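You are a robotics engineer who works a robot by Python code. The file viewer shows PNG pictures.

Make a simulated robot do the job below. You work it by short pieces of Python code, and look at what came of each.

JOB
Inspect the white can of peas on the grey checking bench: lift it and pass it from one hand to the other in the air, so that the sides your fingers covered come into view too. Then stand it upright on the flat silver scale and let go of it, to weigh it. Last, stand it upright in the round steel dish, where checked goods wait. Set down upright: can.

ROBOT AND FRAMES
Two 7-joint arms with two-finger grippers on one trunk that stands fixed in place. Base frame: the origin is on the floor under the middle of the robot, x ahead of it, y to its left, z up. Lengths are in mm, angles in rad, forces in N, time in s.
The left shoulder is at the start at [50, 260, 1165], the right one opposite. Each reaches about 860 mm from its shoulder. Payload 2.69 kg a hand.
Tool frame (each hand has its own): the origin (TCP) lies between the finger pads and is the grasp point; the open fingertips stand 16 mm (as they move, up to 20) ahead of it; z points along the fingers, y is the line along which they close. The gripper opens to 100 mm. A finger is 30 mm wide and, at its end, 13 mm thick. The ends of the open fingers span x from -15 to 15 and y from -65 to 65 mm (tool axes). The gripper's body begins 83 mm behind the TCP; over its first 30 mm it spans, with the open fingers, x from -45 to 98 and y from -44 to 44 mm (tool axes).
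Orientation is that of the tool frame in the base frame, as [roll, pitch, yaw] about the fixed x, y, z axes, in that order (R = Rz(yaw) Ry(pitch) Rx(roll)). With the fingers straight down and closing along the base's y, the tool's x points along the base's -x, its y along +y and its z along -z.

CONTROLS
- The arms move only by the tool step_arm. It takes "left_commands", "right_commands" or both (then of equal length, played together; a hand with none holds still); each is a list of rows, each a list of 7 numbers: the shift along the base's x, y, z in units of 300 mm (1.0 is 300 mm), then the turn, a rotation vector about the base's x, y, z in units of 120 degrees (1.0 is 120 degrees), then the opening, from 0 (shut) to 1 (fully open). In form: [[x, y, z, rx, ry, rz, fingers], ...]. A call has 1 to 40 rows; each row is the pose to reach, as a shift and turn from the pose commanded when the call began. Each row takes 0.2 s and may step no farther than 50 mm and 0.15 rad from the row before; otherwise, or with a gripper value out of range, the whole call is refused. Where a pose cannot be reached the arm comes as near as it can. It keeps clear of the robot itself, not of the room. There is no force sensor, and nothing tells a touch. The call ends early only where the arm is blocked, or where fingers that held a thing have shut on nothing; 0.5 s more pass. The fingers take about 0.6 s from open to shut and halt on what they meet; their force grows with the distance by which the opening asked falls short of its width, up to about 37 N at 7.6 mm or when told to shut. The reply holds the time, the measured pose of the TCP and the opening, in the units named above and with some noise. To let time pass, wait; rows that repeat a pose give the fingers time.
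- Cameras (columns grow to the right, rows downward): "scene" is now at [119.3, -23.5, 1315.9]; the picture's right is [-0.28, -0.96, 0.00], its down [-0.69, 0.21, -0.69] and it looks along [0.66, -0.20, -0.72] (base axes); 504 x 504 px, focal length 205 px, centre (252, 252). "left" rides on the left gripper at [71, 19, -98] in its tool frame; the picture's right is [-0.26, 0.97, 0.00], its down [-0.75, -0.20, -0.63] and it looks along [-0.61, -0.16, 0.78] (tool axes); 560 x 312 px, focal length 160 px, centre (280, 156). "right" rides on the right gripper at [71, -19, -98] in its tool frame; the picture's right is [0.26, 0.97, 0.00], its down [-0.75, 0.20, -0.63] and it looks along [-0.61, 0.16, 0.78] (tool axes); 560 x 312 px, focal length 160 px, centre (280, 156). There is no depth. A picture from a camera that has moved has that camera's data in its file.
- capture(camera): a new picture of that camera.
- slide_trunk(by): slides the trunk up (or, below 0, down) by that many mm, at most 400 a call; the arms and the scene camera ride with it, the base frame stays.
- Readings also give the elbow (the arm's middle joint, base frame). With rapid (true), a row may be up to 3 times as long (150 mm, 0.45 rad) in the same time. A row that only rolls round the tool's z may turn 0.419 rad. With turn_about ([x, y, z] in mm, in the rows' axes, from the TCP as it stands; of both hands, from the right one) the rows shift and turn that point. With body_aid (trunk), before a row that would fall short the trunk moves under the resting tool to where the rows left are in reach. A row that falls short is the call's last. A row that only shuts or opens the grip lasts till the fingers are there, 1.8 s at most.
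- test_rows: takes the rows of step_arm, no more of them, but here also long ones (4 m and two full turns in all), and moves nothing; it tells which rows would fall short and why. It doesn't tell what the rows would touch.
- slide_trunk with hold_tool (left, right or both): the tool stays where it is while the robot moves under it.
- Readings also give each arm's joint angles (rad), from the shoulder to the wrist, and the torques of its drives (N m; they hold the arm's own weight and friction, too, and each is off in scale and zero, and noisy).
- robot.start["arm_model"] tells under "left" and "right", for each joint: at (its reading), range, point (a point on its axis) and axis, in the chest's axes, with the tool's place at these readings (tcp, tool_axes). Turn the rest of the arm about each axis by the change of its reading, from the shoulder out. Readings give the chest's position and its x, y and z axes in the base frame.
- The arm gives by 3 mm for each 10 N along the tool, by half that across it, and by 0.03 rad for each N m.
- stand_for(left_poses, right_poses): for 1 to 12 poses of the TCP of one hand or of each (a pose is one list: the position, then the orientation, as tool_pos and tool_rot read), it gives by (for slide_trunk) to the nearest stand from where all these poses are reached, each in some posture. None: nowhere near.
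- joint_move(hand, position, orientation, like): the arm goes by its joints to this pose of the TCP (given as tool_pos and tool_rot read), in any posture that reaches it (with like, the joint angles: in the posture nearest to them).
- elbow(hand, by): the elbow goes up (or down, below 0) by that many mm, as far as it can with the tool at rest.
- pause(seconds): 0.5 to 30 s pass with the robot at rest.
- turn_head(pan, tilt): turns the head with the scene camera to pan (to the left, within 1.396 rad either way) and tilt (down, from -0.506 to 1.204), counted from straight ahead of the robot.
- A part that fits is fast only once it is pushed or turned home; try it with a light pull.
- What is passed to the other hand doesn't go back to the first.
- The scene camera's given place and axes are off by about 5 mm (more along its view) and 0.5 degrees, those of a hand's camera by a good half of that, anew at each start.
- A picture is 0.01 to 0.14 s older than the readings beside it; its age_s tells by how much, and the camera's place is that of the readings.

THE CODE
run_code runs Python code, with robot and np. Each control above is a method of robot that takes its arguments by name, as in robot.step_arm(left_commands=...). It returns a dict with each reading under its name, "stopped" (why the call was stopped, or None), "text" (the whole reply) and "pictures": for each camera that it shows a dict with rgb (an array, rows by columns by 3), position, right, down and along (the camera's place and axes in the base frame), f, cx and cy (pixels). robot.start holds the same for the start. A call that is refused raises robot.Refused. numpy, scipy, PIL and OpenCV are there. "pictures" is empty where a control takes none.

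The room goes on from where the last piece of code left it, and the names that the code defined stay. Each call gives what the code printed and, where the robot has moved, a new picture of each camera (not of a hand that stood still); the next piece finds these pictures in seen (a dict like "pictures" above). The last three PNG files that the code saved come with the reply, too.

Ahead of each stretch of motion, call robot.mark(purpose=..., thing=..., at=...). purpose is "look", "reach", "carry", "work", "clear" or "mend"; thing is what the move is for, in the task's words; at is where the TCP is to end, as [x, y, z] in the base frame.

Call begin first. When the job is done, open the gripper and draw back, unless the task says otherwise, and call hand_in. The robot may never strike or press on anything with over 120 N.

Request:
begin()

```text
The code runs in /workdir/runs/start0.
t: 0.0
left_tool_pos: [439.3, 75.3, 1150.9]
left_tool_rot: [3.142, 0.001, 3.139]
left_grip_width: 99.9
left_joint angles: [1.745, 0.363, -1.213, 1.655, -1.358, 1.969, -1.778]
left_joint torques: [17.12, 0.53, 6.24, 0.26, 0.0, -0.02, -0.33]
left_elbow: [359.8, 359.5, 1227.0]
right_tool_pos: [400.8, -367.4, 1170.1]
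right_tool_rot: [-3.141, 0.0, 3.141]
right_grip_width: 100.2
right_joint angles: [-0.286, 2.183, 0.586, 1.85, -0.946, 1.611, -2.58]
right_joint torques: [10.04, 5.89, 4.91, -3.88, -0.15, 0.09, 0.03]
right_elbow: [121.8, -523.2, 1352.2]
trunk travel left (down, up): [-223.0, 99.0]
chest position: [-1.0, 0.4, 1166.4]
chest axes: [[1.0, -0.0004, 0.0], [0.0004, 1.0, 0.0], [0.0, 0.0, 1.0]]
head pan, tilt: [-0.288, 0.808]
at 0 s; pictures: scene, right, left
```

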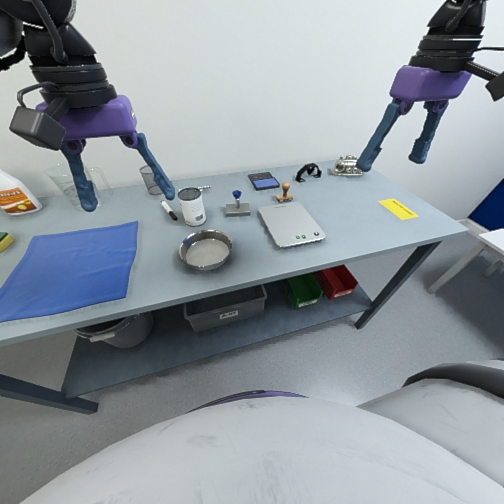

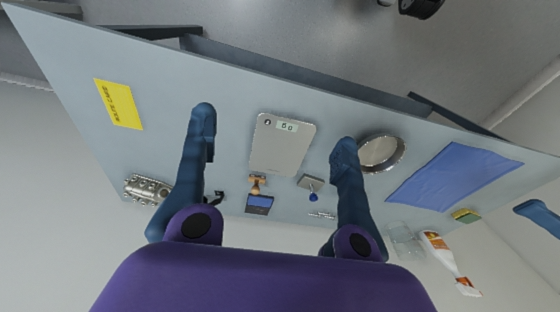

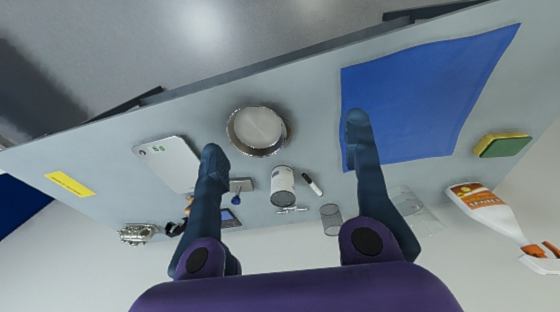

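```python
from PIL import Image
import json
s=robot.start
print(s.keys())
for k,p in s['pictures'].items():
    print(k,{a:b for a,b in p.items() if a!='rgb'})
print(s['arm_model'])
def crop(p,box,scale,name):
    im=Image.fromarray(np.asarray(p['rgb']).astype('uint8')).crop(box)
    im=im.resize((im.width*scale,im.height*scale),Image.BICUBIC); im.save(name)
P0=s['pictures']
crop(P0['scene'],(140,150,340,290),6,'a.png')
crop(P0['left'],(120,90,360,250),5,'b.png')
crop(P0['right'],(220,90,440,240),5,'c.png')
```

```text
dict_keys(['stopped', 'text', 't', 'left_tool_pos', 'left_tool_rot', 'left_grip_width', 'left_joint angles', 'left_joint torques', 'left_elbow', 'right_tool_pos', 'right_tool_rot', 'right_grip_width', 'right_joint angles', 'right_joint torques', 'right_elbow', 'trunk travel left (down, up)', 'chest position', 'chest axes', 'head pan, tilt', 'pictures', 'arm_model'])
scene {'position': array([ 119.3,  -23.5, 1315.9]), 'right': array([-0.2844, -0.9587,  0.    ]), 'down': array([-0.6927,  0.2055, -0.6913]), 'along': array([ 0.6627, -0.1966, -0.7226]), 'f': 204.8, 'cx': 252.0, 'cy': 252.0, 'age_s': 0.042}
right {'position': array([ 331.5, -386.1, 1270.6]), 'right': array([-2.558e-01,  9.667e-01,  3.000e-04]), 'down': array([0.7508, 0.1984, 0.6301]), 'along': array([ 0.6091,  0.1614, -0.7765]), 'f': 160.3, 'cx': 280.0, 'cy': 156.0, 'age_s': 0.034}
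left {'position': array([ 367.9,   96.2, 1247. ]), 'right': array([ 0.2604,  0.9655, -0.002 ]), 'down': array([ 0.7496, -0.2009,  0.6306]), 'along': array([ 0.6085, -0.1657, -0.7761]), 'f': 160.3, 'cx': 280.0, 'cy': 156.0, 'age_s': 0.043}
{'left': {'at': [1.74568, 0.3625, -1.213, 1.6537, -1.35717, 1.96908, -1.77779], 'range': [[-1.15192, 2.96706], [-0.40143, 2.56563], [-2.56563, 2.56563], [0.03491, 2.51327], [-2.86234, 2.86234], [-2.00713, 2.00713], [-3.00197, 3.00197]], 'point': [[50.0, 191.4, 0.0], [50.0, 260.0, 0.0], [141.2, 295.1, 16.1], [359.2, 359.5, 61.7], [397.3, 272.8, 105.3], [438.5, 76.4, 189.7], [438.5, 76.4, 134.7]], 'axis': [[0.0, -1.0, 0.0], [-0.1739, 0.0, 0.9848], [-0.9207, -0.3547, -0.1626], [0.2852, -0.3274, -0.9008], [-0.189, 0.9022, -0.3877], [0.9787, 0.2051, -0.0001], [0.0001, -0.0001, 1.0]], 'slides': [False, False, False, False, False, False, False], 'tcp': [438.4, 76.5, -15.3], 'tool_axes': [[-1.0, 0.0005, 0.0001], [0.0005, 1.0, 0.0001], [-0.0001, 0.0001, -1.0]]}, 'right': {'at': [-0.28554, 2.18323, 0.5873, 1.8497, -0.9451, 1.61129, -2.57907], 'range': [[-1.15192, 2.96706], [-0.40143, 2.56563], [-2.56563, 2.56563], [0.03491, 2.51327], [-2.86234, 2.86234], [-2.00713, 2.00713], [-3.00197, 3.00197]], 'point': [[50.0, -191.4, 0.0], [50.0, -260.0, 0.0], [66.0, -341.0, 54.6], [122.0, -523.7, 186.0], [216.8, -483.2, 201.9], [400.9, -367.6, 210.8], [401.0, -367.6, 155.8]], 'axis': [[0.0, -1.0, 0.0], [-0.9595, 0.0, 0.2817], [0.1619, -0.8183, 0.5515], [-0.3398, 0.4785, 0.8097], [0.8461, 0.5315, 0.041], [-0.5319, 0.8468, -0.0004], [0.0005, -0.0001, -1.0]], 'slides': [False, False, False, False, False, False, False], 'tcp': [401.0, -367.6, 5.8], 'tool_axes': [[-1.0, 0.0018, -0.0005], [0.0018, 1.0, -0.0001], [0.0005, -0.0001, -1.0]]}}
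at 0 s; pictures: a.png, b.png, c.png
```

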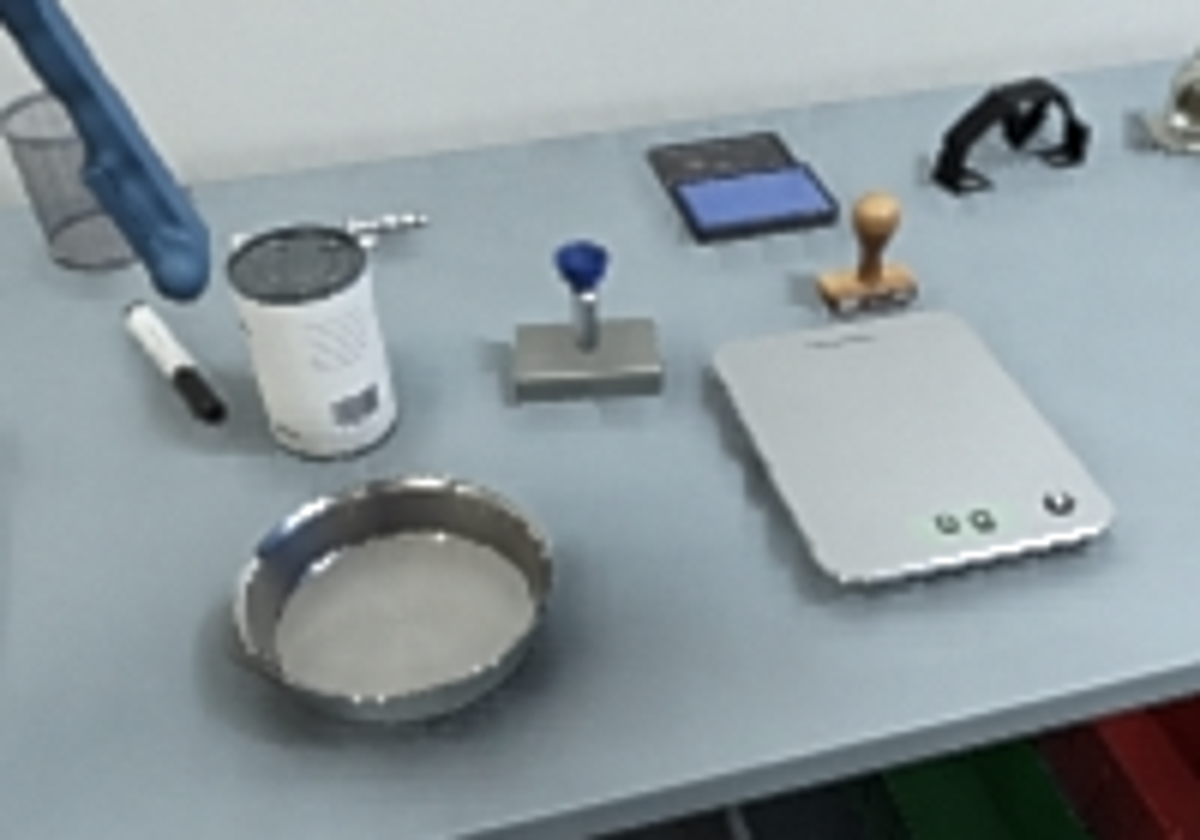

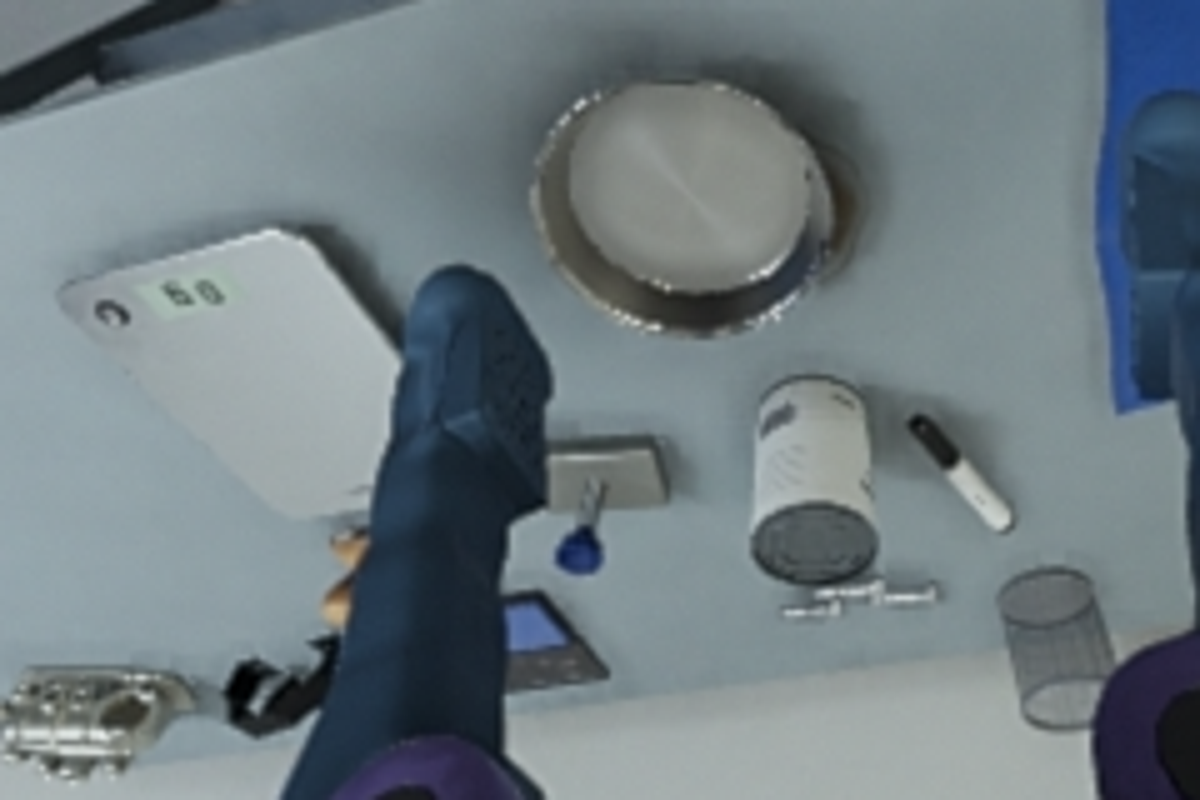

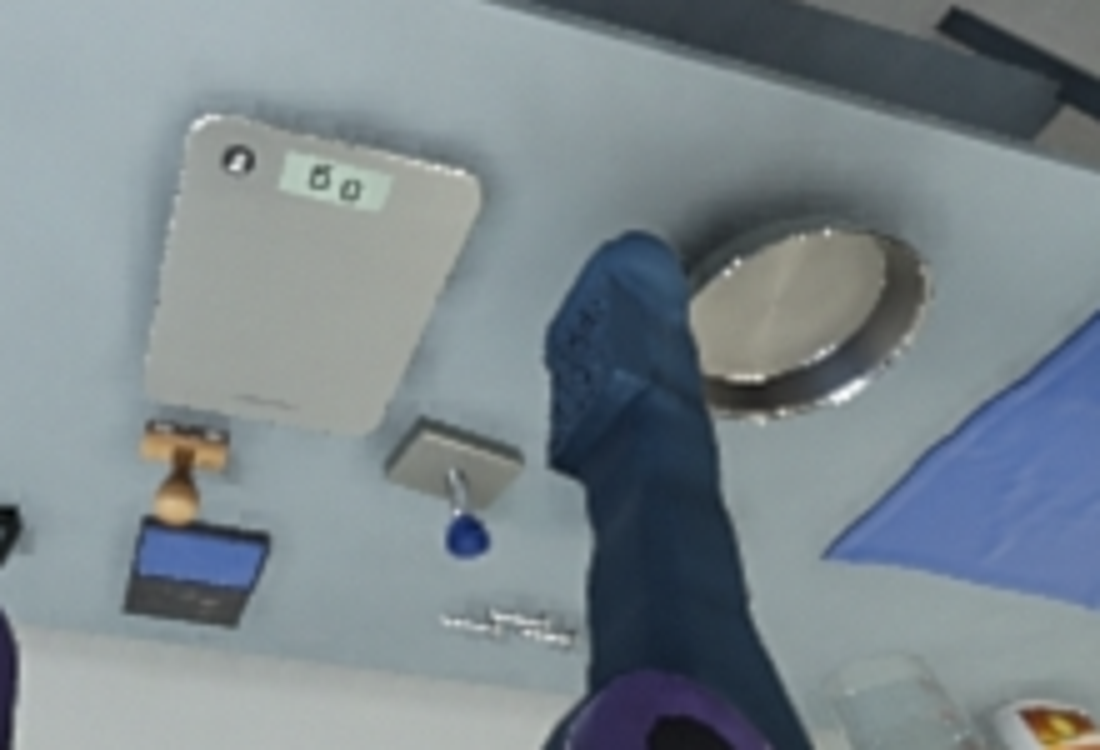

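```python
def ray(p,u,v):
    d=np.array(p['along'])+np.array(p['right'])*(u-p['cx'])/p['f']+np.array(p['down'])*(v-p['cy'])/p['f']
    return np.array(p['position'],float),d/np.linalg.norm(d)
def tri(*rs):
    A=np.zeros((3,3));b=np.zeros(3)
    for o,d in rs:
        M=np.eye(3)-np.outer(d,d);A+=M;b+=M@o
    x=np.linalg.solve(A,b)
    return x.round(1),[round(float(np.linalg.norm(np.cross(x-o,d))),1) for o,d in rs]
def onz(r,z):
    o,d=r;return (o+d*(z-o[2])/d[2]).round(1)
def proj(p,X):
    d=np.asarray(X,float)-p['position']
    z=d@p['along']
    return np.stack([p['cx']+p['f']*(d@p['right'])/z,p['cy']+p['f']*(d@p['down'])/z],-1)
S=lambda x,y:ray(P0['scene'],140+x/6,150+y/6)
L=lambda x,y:ray(P0['left'],120+x/5,90+y/5)
R_=lambda x,y:ray(P0['right'],220+x/5,90+y/5)
print('can top',tri(S(297,264),L(815,543)))
print('blue knob',tri(S(582,264),L(579,551),R_(467,536)))
print('scale button',tri(S(1059,503),L(112,314),R_(238,160)))
print('scale 0',tri(S(946,523),L(210,292),R_(351,190)))
print('scale text',tri(S(840,342),R_(265,402)))
print('dish bottom',tri(S(405,620),L(690,187),R_(785,305)))
print('dish rim',tri(S(394,588),L(682,207)))
print('marker black end',tri(S(214,413),L(917,422)))
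print('marker white end',tri(S(135,310),L(1004,524)))
print('cloth corner',tri(ray(P0['scene'],138,221.5),L(1118,413),R_(823,557)))
print('pad corner',tri(S(648,152),L(608,677),R_(237,627)))
print('scale corners',tri(S(838,582),L(285,229),R_(478,175)),tri(S(1112,525),L(58,292),R_(195,118)),tri(S(955,312),L(290,517),R_(148,398)),tri(S(714,352),R_(375,433)))
```

```text
can top (array([745.6,   2.2, 965.6]), [1.4, 1.4])
blue knob (array([ 750.2, -156.1,  934.4]), [3.2, 2.6, 5.7])
scale button (array([ 538.4, -366.3,  877.9]), [1.2, 2.8, 3.8])
scale 0 (array([ 540.9, -301.4,  876.9]), [1.9, 2.2, 4.0])
scale text (array([ 711.4, -309.9,  876.9]), [3.0, 3.0])
dish bottom (array([550.7, -15. , 875. ]), [3.7, 1.7, 4.6])
dish rim (array([546.9, -13.3, 905.4]), [1.1, 1.1])
marker black end (array([760.5,  70. , 870.6]), [0.9, 0.9])
marker white end (array([879., 114., 876.]), [1.5, 1.5])
cloth corner (array([787.6, 199.7, 863.8]), [3.5, 4.0, 7.1])
pad corner (array([1016. , -267.4,  867.1]), [2.4, 5.3, 5.3])
scale corners (array([ 517.2, -233.7,  873.6]), [4.5, 2.6, 5.7]) (array([ 522. , -392.5,  870.5]), [2.4, 1.8, 2.2]) (array([ 727.1, -390.4,  877.4]), [3.4, 3.8, 2.8]) (array([ 717.1, -229.1,  881.3]), [3.1, 3.1])
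at 0 s; pictures: none, as the robot has not moved
```

```python
def avg(cam,n=6):
    ps=[robot.capture(camera=cam)['pictures'][cam] for _ in range(n)]
    p=dict(ps[-1]);p['rgb']=np.mean([np.asarray(q['rgb'],float) for q in ps],0)
    for k in ['position','right','down','along']: p[k]=np.mean([q[k] for q in ps],0)
    return p
A0={c:avg(c) for c in ['scene','left','right']}
crop(A0['scene'],(170,180,220,232),18,'a.png')
crop(A0['left'],(258,158,310,214),18,'b.png')
crop(A0['scene'],(0,0,504,260),3,'c.png')
print({c:A0[c]['position'] for c in A0})
```

```text
{'scene': array([ 119.3,  -23.5, 1315.9]), 'left': array([ 367.9,   96.2, 1247. ]), 'right': array([ 331.5, -386.1, 1270.6])}
at 0 s; pictures: a.png, b.png, c.png
```

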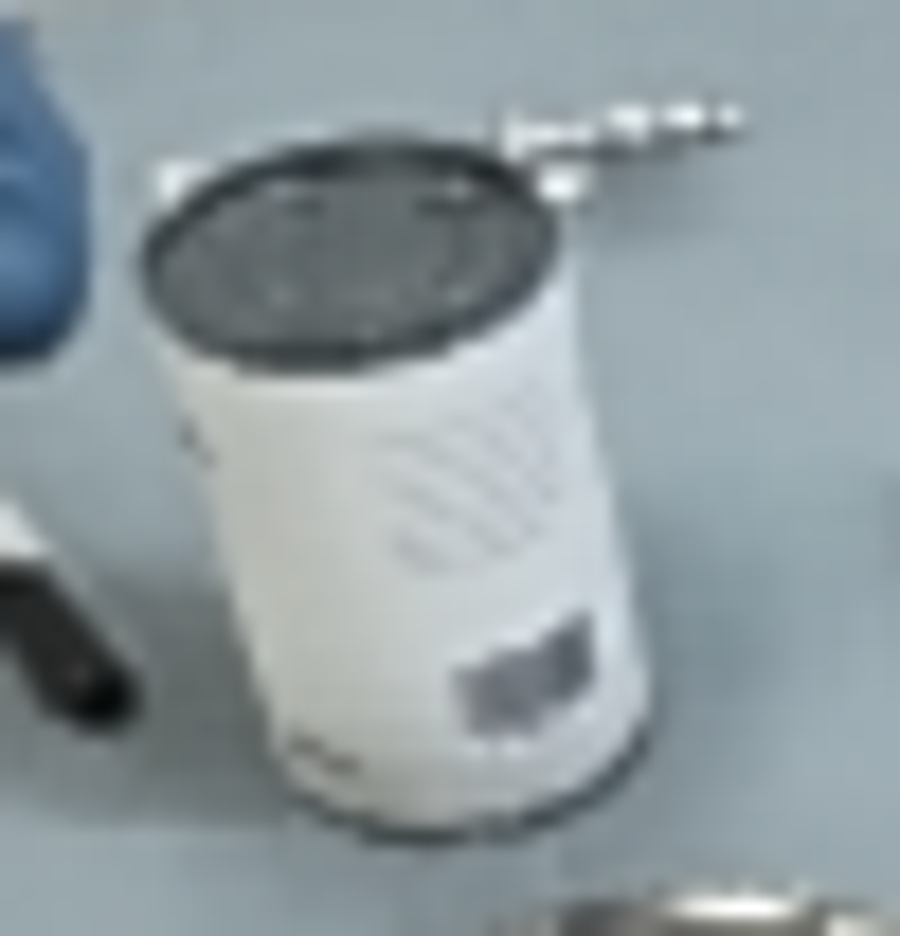

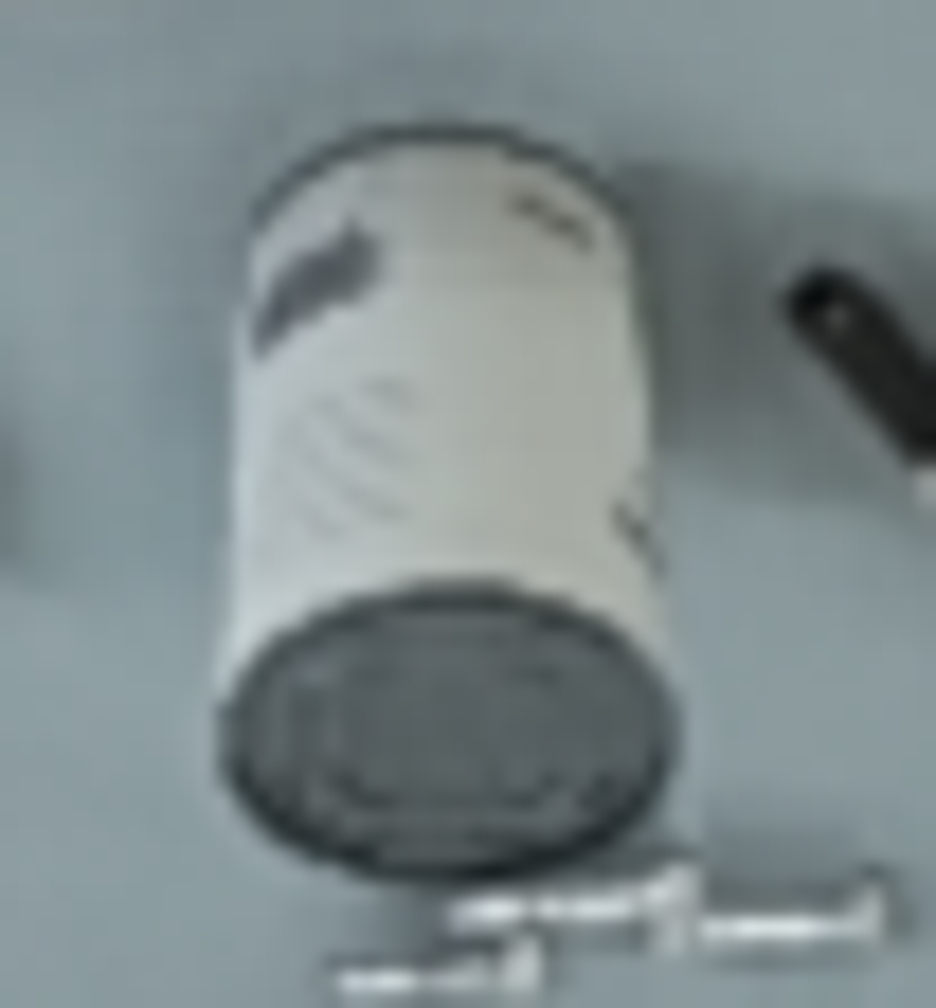

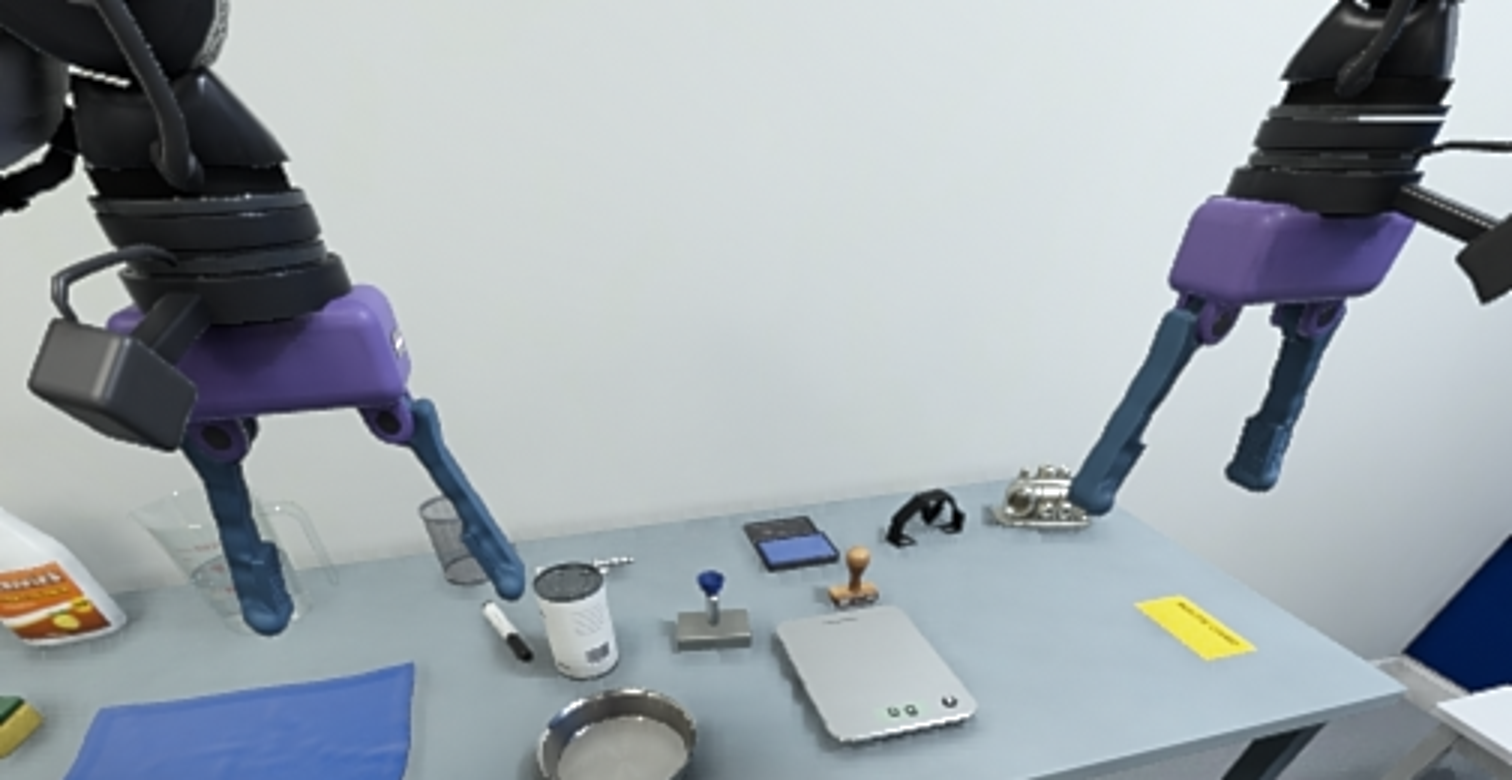

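```python
from scipy.optimize import least_squares
from scipy.spatial.transform import Rotation as Rot, Slerp
th=np.linspace(0,2*np.pi,721)
def circ(x,y,z,r): return np.stack([x+r*np.cos(th),y+r*np.sin(th),z+0*th],1)
def cres(p,pts,x,y,z,r):
    c=proj(p,circ(x,y,z,r));out=[]
    for q in pts:
        i=np.argmin(((c[:-1]-q)**2).sum(1));t=c[i+1]-c[i];t/=np.linalg.norm(t)
        out.append((q-c[i])@np.array([-t[1],t[0]]))
    return out
st=np.array([(140,268),(200,190),(280,155),(380,140),(480,152),(560,225),(520,305),(440,355),(330,374),(230,365),(170,325)])/18+[170,180]
sb=np.array([(290,803),(350,835),(430,846),(520,835),(600,803),(650,745)])/18+[170,180]
lt=np.array([(217,730),(260,648),(340,600),(450,582),(560,600),(640,655),(680,735),(640,820),(560,868),(450,885),(340,868),(260,820)])/18+[258,158]
lb=np.array([(250,215),(300,160),(370,130),(440,122),(510,130),(580,162),(625,205)])/18+[258,158]
f=lambda v:cres(A0['scene'],st,v[0],v[1],v[2],v[4])+cres(A0['scene'],sb,v[0],v[1],v[3],v[4])+cres(A0['left'],lt,v[0],v[1],v[2],v[4])+cres(A0['left'],lb,v[0],v[1],v[3],v[4])
r=least_squares(f,[745,2,965,860,37],diff_step=1e-4);print(r.x.round(1),np.round(r.fun,2))
print('pen cup base',tri(S(95,250),L(1047,598)),'top',tri(S(55,115),L(1067,702)))
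print('jug base',onz(ray(A0['scene'],255/3,600/3),862))
AM=s['arm_model']
def fk(h,q,chest=np.array(s['chest position'])):
    m=AM[h];R=np.eye(3);t=np.zeros(3);pts=[]
    for i in range(7):
        p=np.array(m['point'][i]);a=np.array(m['axis'][i]);a=a/np.linalg.norm(a)
        pts.append(R@p+t+chest)
        Ri=Rot.from_rotvec(a*(q[i]-m['at'][i])).as_matrix()
        t=t+R@(p-Ri@p);R=R@Ri
    return R@np.array(m['tcp'])+t+chest,R@np.array(m['tool_axes']).T,np.array(pts)
def side(az,el):
    az,el=np.radians([az,el])
    z=np.array([np.cos(az)*np.cos(el),np.sin(az)*np.cos(el),-np.sin(el)])
    x=np.array([np.cos(az)*np.sin(el),np.sin(az)*np.sin(el),np.cos(el)])
    return Rot.from_matrix(np.stack([x,np.cross(z,x),z],1))
def top(yaw): return Rot.from_euler('xyz',[np.pi,0,np.pi+np.radians(yaw)])
def row(p0,R0,p,R,g): return list((np.array(p)-p0)/300)+list((R*R0.inv()).as_rotvec()/np.radians(120))+[g]
cur={h:(np.array(s[h+'_tool_pos']),Rot.from_euler('xyz',s[h+'_tool_rot'])) for h in ['left','right']}
for az in [-35,-50,-65,-80]:
    R=side(az,13);g=np.array([745,2,915.]);pre=g-R.apply([0,0,1])*110+[0,0,20]
    print(az,np.degrees((R*cur['left'][1].inv()).magnitude()),robot.test_rows(left_commands=[row(*cur['left'],pre,R,1),row(*cur['left'],g,R,1),row(*cur['left'],g+[0,0,100],R,1),row(*cur['left'],[560,-60,1030],side(-70,13),1)])['text'])
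```

```text
[745.5   1.9 966.6 860.6  38.2] [-0.45  0.2   0.38  0.4   0.32 -0.2  -0.11  0.33  0.19  0.04 -0.78  0.01
 -0.19 -0.23 -0.11  0.14 -0.02 -0.54 -0.06  0.4   0.56  0.49 -0.12 -0.21
  0.04  0.27  0.22  0.06 -0.37  0.03  0.13  0.1   0.05  0.08  0.03  0.11]
pen cup base (array([984.1, 140.9, 871.5]), [4.3, 4.3]) top (array([952.4, 131.3, 975.9]), [0.1, 0.1])
jug base [1007.5  418.7  862. ]
-35 152.88810961165564 every row is in reach
-50 141.48570204622686 every row is in reach
-65 130.38397020047827 every row is in reach
-80 119.71258351445441 left hand would fall short: row 1, 2, 3 (row 1: joint 4 at its end (1 is at the shoulder); short by 25.0 mm and 0.157 rad; another posture of the arm reaches the last pose; with body_aid the robot looks for a place from which the rows are in reach)
at 0 s; pictures: scene
```

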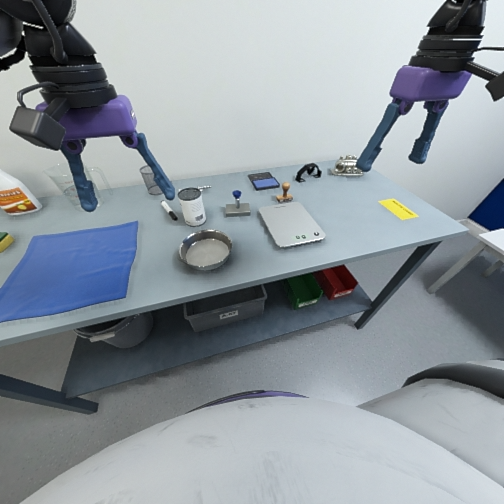

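```python
from scipy.interpolate import BSpline
cmd={h:[cur[h][0].copy(),cur[h][1],1.0] for h in cur}
def path(h,pts,R=None,g=None,v=42,w=0.135,rspan=(0,1),gspan=(0,1),n=None,ramp=2.5):
    """smooth B-spline through control polygon, eased in time"""
    p0,R0,g0=cmd[h];R=R0 if R is None else R;g=g0 if g is None else g
    C=np.array([p0]+[np.array(p,float) for p in pts]);k=min(2,len(C)-1)
    kn=np.r_[[0]*k,np.linspace(0,1,len(C)-k+1),[1]*k]
    X=BSpline(kn,C,k)(np.linspace(0,1,600))
    d=np.r_[0,np.cumsum(np.linalg.norm(np.diff(X,axis=0),axis=1))];u=d/max(d[-1],1e-9)
    fr=lambda sp:np.clip((u-sp[0])/(sp[1]-sp[0]),0,1)
    rv=(R*R0.inv()).as_rotvec();a=fr(rspan);gg=g0+(g-g0)*fr(gspan)
    c=np.r_[0,np.cumsum(np.maximum(np.diff(d)/v,np.diff(a)*np.linalg.norm(rv)/w))]
    if n is None:n=int(np.ceil(c[-1]+ramp))
    i=np.arange(n)+.5;sp=np.minimum(1,np.minimum(i,n-i)/ramp);cs=np.cumsum(sp)/sp.sum()*c[-1]
    out=[]
    for x in cs:
        out.append((np.array([np.interp(x,c,X[:,j]) for j in range(3)]),Rot.from_rotvec(rv*np.interp(x,c,a))*R0,float(np.interp(x,c,gg))))
    return out
def rows(h,ps): return [[float(x) for x in row(cmd[h][0],cmd[h][1],*q)] for q in ps]
def test(**k): return robot.test_rows(**{h+'_commands':rows(h,ps) for h,ps in k.items()})['text']
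def go(**k):
    global last
    last=robot.step_arm(**{h+'_commands':rows(h,ps) for h,ps in k.items()})
    for h,ps in k.items(): cmd[h]=list(ps[-1])
    print('stopped',last['stopped']);print(last['text']);return last
RL=side(-55,13);zl=RL.apply([0,0,1])
gL=np.array([745.5,2,912.]);pre=gL-zl*85
pl=path('left',[pre-zl*70+[0,0,60],pre],RL,rspan=(0,.9))
t=test(left=pl);print(len(pl),t)
if 'every row' in t:
    robot.mark(purpose='reach',thing='white can of peas',at=gL.tolist())
    go(left=pl);print(pre)
```

```text
22 every row is in reach
stopped None
t: 4.9
left_tool_pos: [698.2, 71.2, 932.9]
left_tool_rot: [3.1, -1.351, -0.926]
left_grip_width: 99.9
left_joint angles: [0.93, 0.443, -0.993, 1.145, -1.082, 0.473, -1.155]
left_joint torques: [18.37, 1.02, 5.69, 3.72, 0.01, -0.9, -0.4]
left_elbow: [302.4, 382.7, 994.3]
right_tool_pos: [400.3, -367.9, 1171.5]
right_tool_rot: [-3.141, 0.002, 3.141]
right_grip_width: 100.2
right_joint angles: [-0.286, 2.18, 0.585, 1.855, -0.949, 1.606, -2.576]
right_joint torques: [9.91, 5.53, 4.7, -4.04, -0.13, 0.11, -0.01]
right_elbow: [123.0, -522.3, 1352.6]
left joints allow a turn about the tool's z of: [1.92, -5.585]
trunk travel left (down, up): [-223.0, 99.0]
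chest position: [-0.5, -0.1, 1169.1]
chest axes: [[1.0, 0.0, 0.0009], [0.0, 1.0, -0.0002], [-0.0009, 0.0002, 1.0]]
head pan, tilt: [-0.288, 0.808]
[697.9955647   69.84336459 931.12083962]
at 5 s; pictures: scene, left
```

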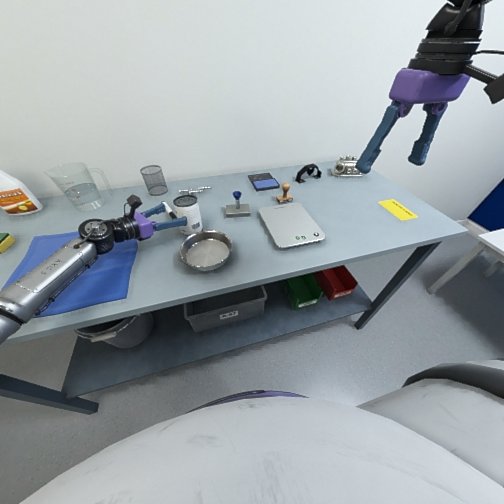

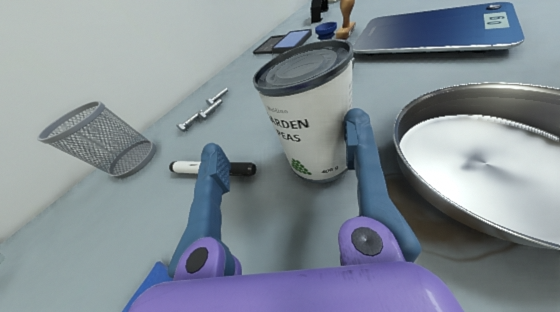

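```python
from PIL import ImageDraw
A1={c:avg(c,4) for c in ['scene','left','right']}
def over(p,box,scale,name,curves):
    im=Image.fromarray(np.asarray(p['rgb']).astype('uint8')).crop(box)
    im=im.resize((im.width*scale,im.height*scale),Image.BICUBIC);d=ImageDraw.Draw(im)
    for c in curves:
        for q in ((proj(p,c)-box[:2])*scale)[::(12 if len(c)>100 else 1)]: d.ellipse([q[0]-1.5,q[1]-1.5,q[0]+1.5,q[1]+1.5],fill='red')
    im.save(name)
cv=[circ(745.5,2,966.6,37.5),circ(745.5,2,861,37.5)]
over(A1['scene'],(110,170,250,280),8,'a.png',cv)
over(A1['left'],(190,20,400,200),6,'b.png',cv)
over(A1['right'],(280,120,460,250),6,'c.png',cv)
```

```text
at 5 s; pictures: a.png, b.png, c.png
```

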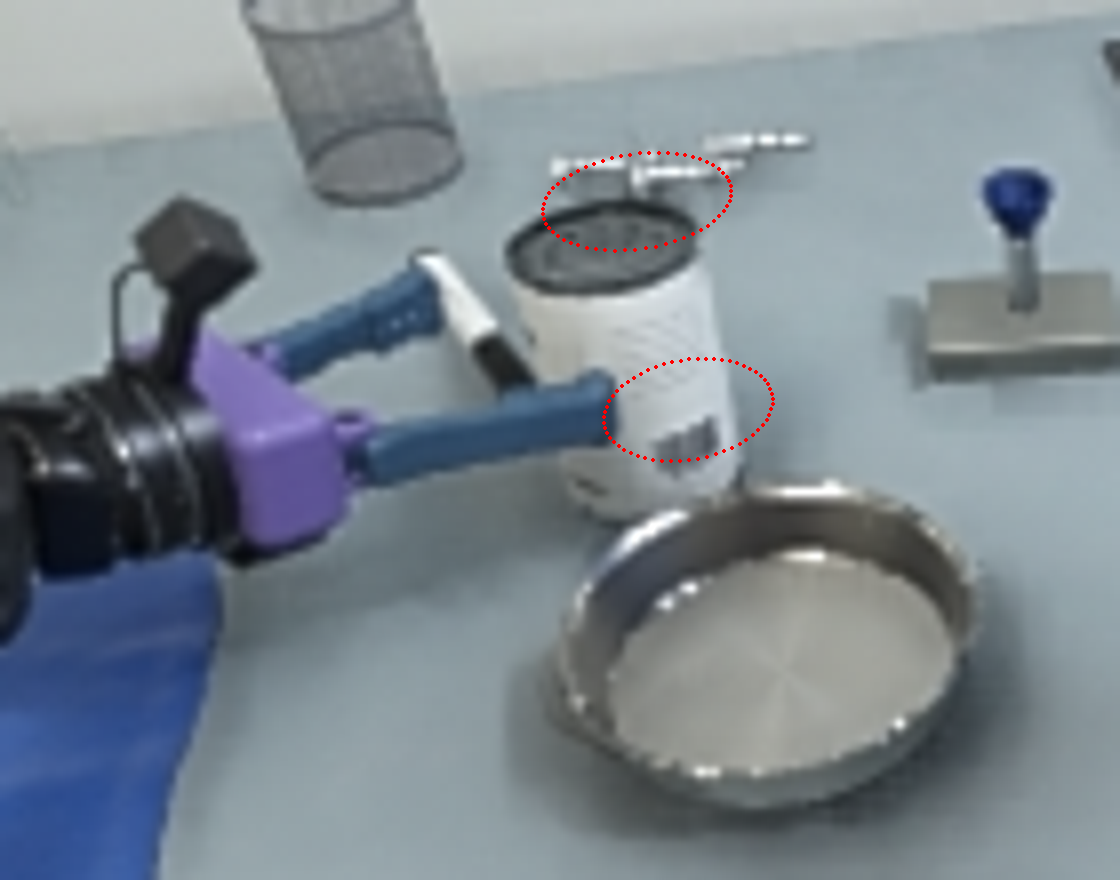

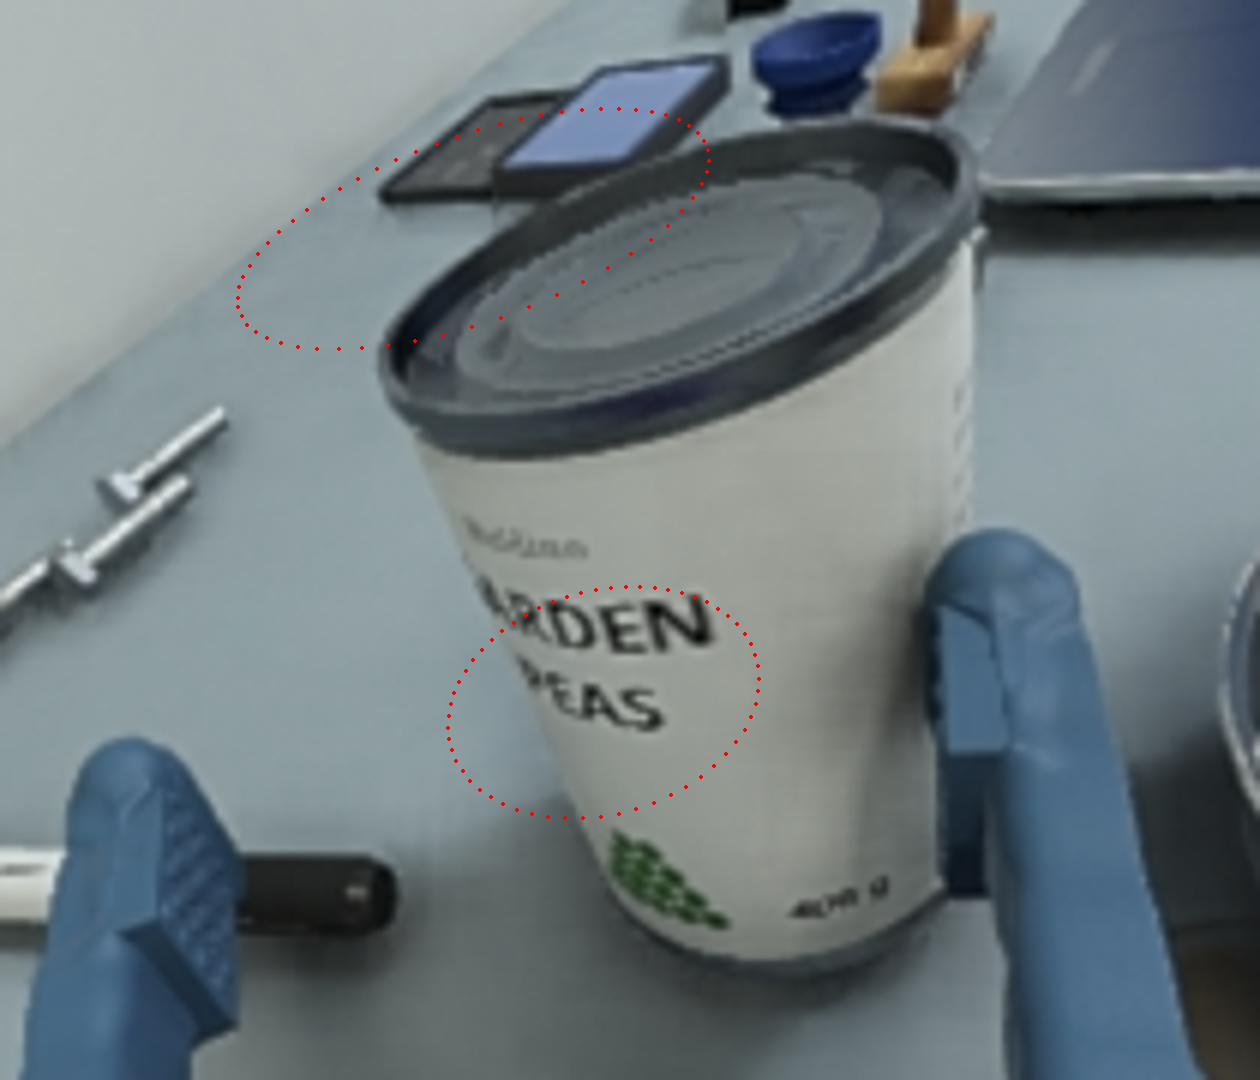

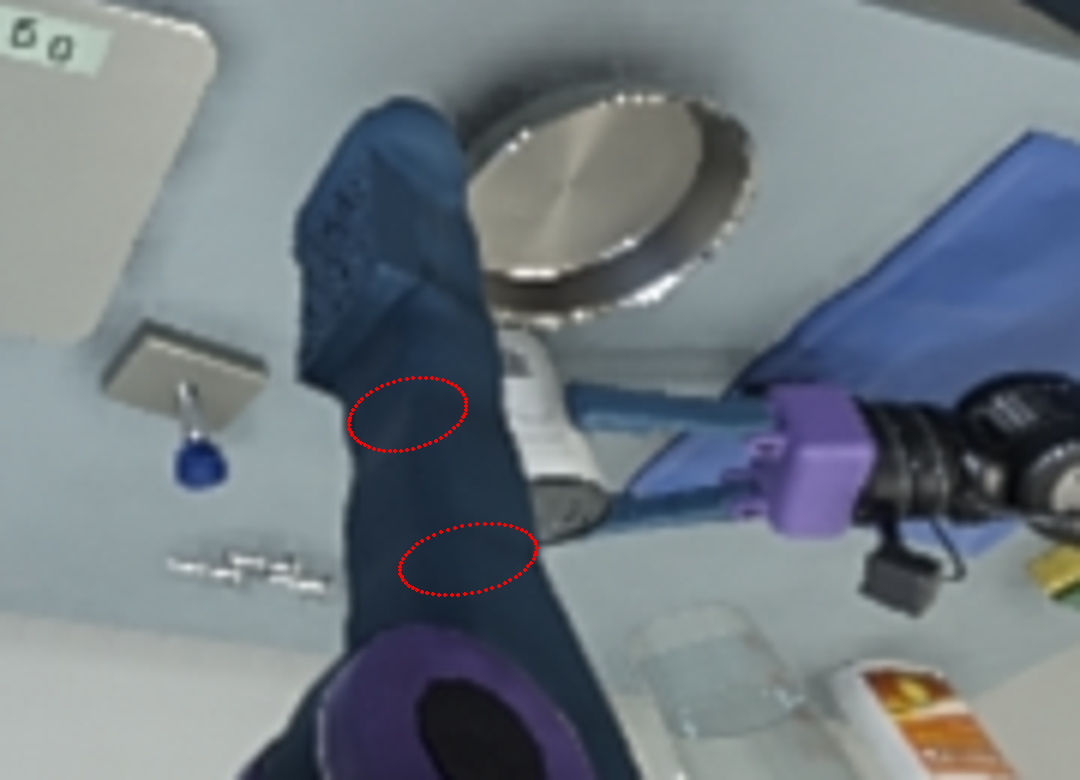

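```python
st1=np.array([(504,255),(530,224),(580,202),(630,197),(675,206),(699,234),(675,270),(630,289),(575,294),(525,282)])/8+[110,170]
lt1=np.array([(378,360),(410,307),(470,255),(560,203),(660,162),(760,132),(860,119),(930,127),(973,165),(950,228),(880,285),(780,342),(680,380),(580,407),(480,417),(410,402)])/6+[190,20]
lb1=np.array([(612,900),(660,943),(720,968),(790,977),(860,962),(920,930)])/6+[190,20]
sb1=np.array([(575,498),(600,517),(620,522)])/8+[110,170]
f=lambda v:cres(A1['scene'],st1,v[0],v[1],v[2],v[4])+cres(A1['scene'],sb1,v[0],v[1],v[3],v[4])+cres(A1['left'],lt1,v[0],v[1],v[2],v[4])+cres(A1['left'],lb1,v[0],v[1],v[3],v[4])
r=least_squares(f,[700,20,965,860,37],diff_step=1e-4);print(r.x.round(1),np.round(r.fun,2))
for rad in [36.5,37.5,38.5]:
    f=lambda v:cres(A1['left'],lt1,v[0],v[1],v[2],rad)+cres(A1['left'],lb1,v[0],v[1],v[3],rad)
    r=least_squares(f,[700,20,965,860],diff_step=1e-4);print(rad,r.x.round(1),np.abs(r.fun).max())
    print(' in tool',RL.inv().apply([r.x[0],r.x[1],920]-np.array(last['left_tool_pos'])))
f=lambda v:cres(A1['scene'],st1,v[0],v[1],966.6,38)
print(least_squares(f,[700,20],diff_step=1e-4).x)
crop(A1['left'],(0,0,560,312),3,'a.png')
```

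```text
[702.3  18.5 969.8 843.   34.7] [ 0.89  1.09  1.28  1.35  1.5   1.02 -0.71 -1.33 -1.65 -1.22  2.15 -1.43
 -3.5   3.71 -1.88 -4.05 -4.31 -3.46 -1.55  0.71  2.52  2.3  -2.   -4.02
 -3.51 -2.42 -0.33  2.35  4.29 -1.74 -2.7  -2.    0.13  2.56  5.92]
36.5 [705.7  12.4 966.8 831.8] 5.621874372799118
 in tool [-0.76982157 27.53282551 54.01134457]
37.5 [707.6   9.2 965.3 826.5] 5.601860542531315
 in tool [ 0.07060685 27.88084373 57.65164001]
38.5 [709.5   6.  963.8 821.2] 5.598788991760811
 in tool [ 0.90282653 28.18829049 61.25637944]
[716.34231595  17.56756855]
at 5 s; pictures: a.png
```

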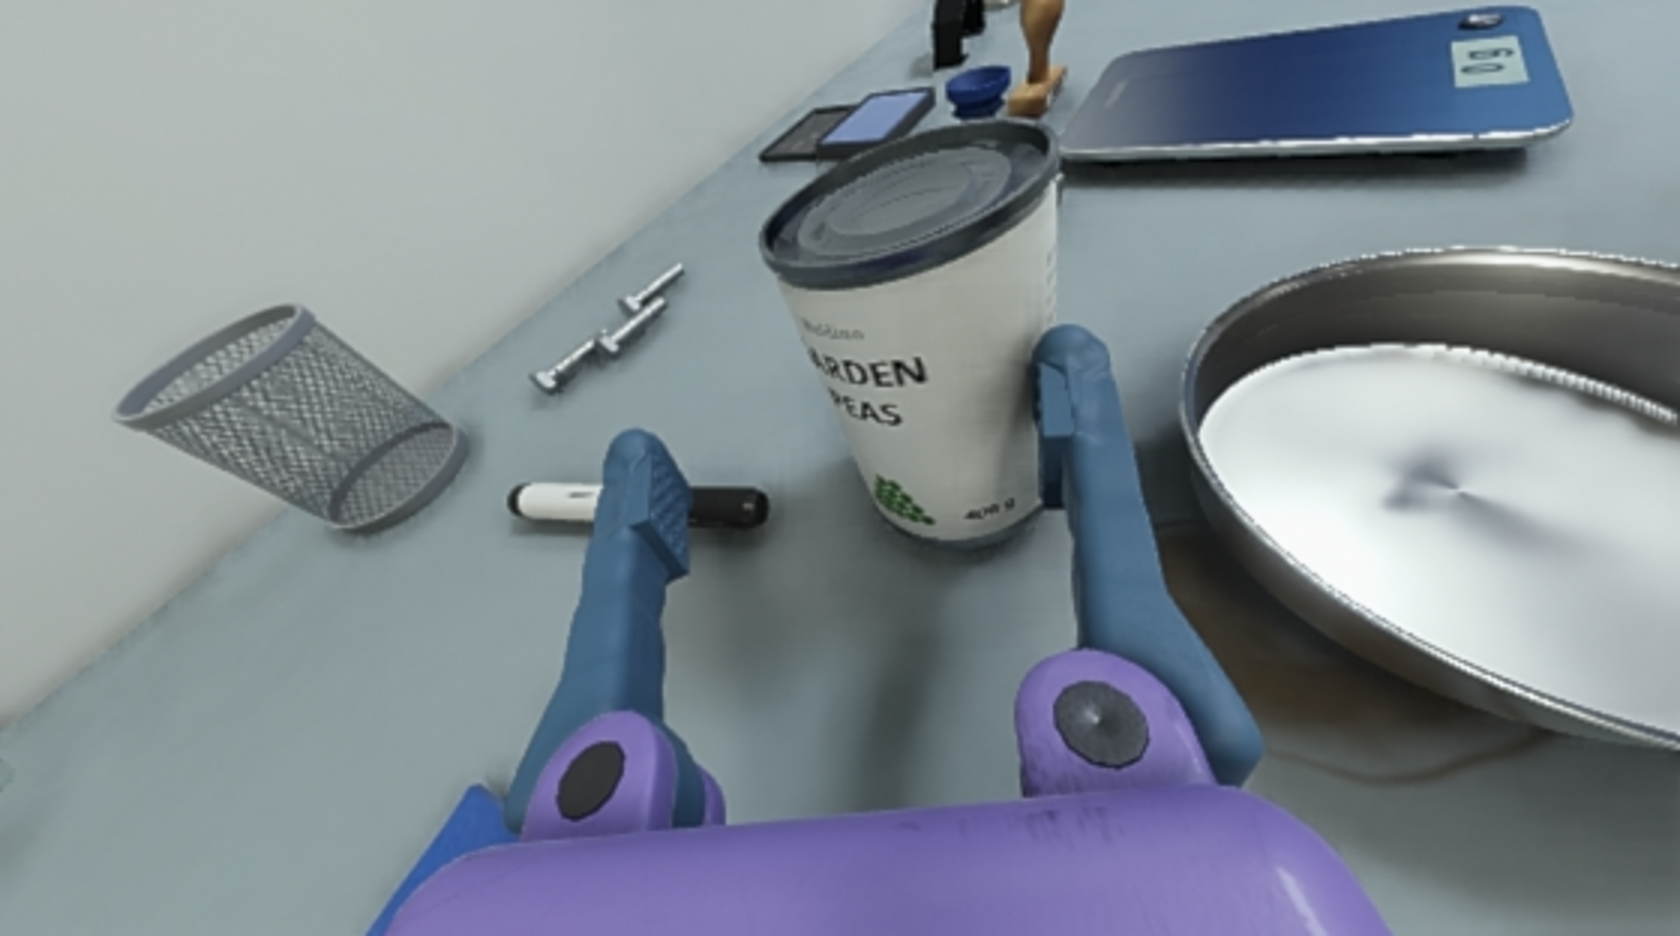

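```python
def circ3(c,n,r):
    n=np.array(n,float);n/=np.linalg.norm(n);a=np.cross([0,1,0],n);a/=np.linalg.norm(a);b=np.cross(n,a)
    return np.array(c)+r*(np.outer(np.cos(th),a)+np.outer(np.sin(th),b))
def res3(p,pts,C):
    c=proj(p,C);out=[]
    for q in pts:
        i=np.argmin(((c[:-1]-q)**2).sum(1));t=c[i+1]-c[i];t/=np.linalg.norm(t)
        out.append((q-c[i])@np.array([-t[1],t[0]]))
    return out
def cyl(v):
    n=np.array([v[3],v[4],1]);n/=np.linalg.norm(n)
    return circ3(v[:3],n,v[5]),circ3(v[:3]-n*v[6],n,v[5])
def f(v):
    T,B=cyl(v);return res3(A1['scene'],st1,T)+res3(A1['scene'],sb1,B)+res3(A1['left'],lt1,T)+res3(A1['left'],lb1,B)
r=least_squares(f,[700,20,965,0.01,0.01,37,106],x_scale=[1,1,1,.01,.01,1,1]);print(r.x.round(3),np.round(r.fun,1))
print({a:b for a,b in A1['left'].items() if a!='rgb'})
L1=lambda x,y:ray(A1['left'],x/3,y/3)
print('knob',tri(S(582,264),L(579,551),R_(467,536),L1(978,86)))
print('button',tri(S(1059,503),L(112,314),R_(238,160),L1(1481,19)))
print('0',tri(S(946,523),L(210,292),R_(351,190),L1(1483,68)))
print('marker black',tri(S(214,413),L(917,422),L1(760,506)))
print('marker white',tri(S(135,310),L(1004,524),L1(520,501)))
print('dish centre',tri(ray(A1['scene'],110+783/8,170+680/8),L(685,190),L1(1458,490),ray(A1['right'],280+570/6,120+185/6)))
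over(A1['left'],(190,20,400,200),6,'b.png',cyl(r.x))
over(A1['scene'],(110,170,250,280),8,'a.png',cyl(r.x))
```

```text
[ 7.04094e+02  1.84810e+01  9.69038e+02  1.10000e-01 -2.90000e-02
  3.69910e+01  1.08678e+02] [ 0.2  1.3  2.   2.1  1.8  0.4 -0.7 -0.6 -0.8 -1.2 -1.  -2.2 -2.1 -0.1
 -0.5 -0.2 -0.2 -0.2  0.1  0.  -0.3 -0.4  0.4  0.1  0.3  0.1  0.2  0.1
 -0.6  0.4 -0.4 -0.3  0.6  0.7  0.9]
{'position': array([ 637.8,  128.8, 1022.1]), 'right': array([-0.8286, -0.5043, -0.243 ]), 'down': array([-0.2822,  0.7513, -0.5966]), 'along': array([ 0.4835, -0.4258, -0.7648]), 'f': 160.3, 'cx': 280.0, 'cy': 156.0, 'age_s': 0.027}
knob (array([ 751.4, -156.1,  933.8]), [3.1, 2.2, 6.0, 1.1])
button (array([ 539.1, -366.8,  876.6]), [1.4, 2.9, 3.8, 0.9])
0 (array([ 541.3, -301.5,  875.6]), [2.4, 2.6, 3.6, 1.6])
marker black (array([758.9,  70.8, 870.2]), [2.4, 0.7, 3.1])
marker white (array([896.3, 117. , 862.5]), [4.2, 1.5, 4.2])
dish centre (array([553.7, -16.7, 868.6]), [3.3, 2.7, 1.4, 5.5])
at 5 s; pictures: b.png, a.png
```

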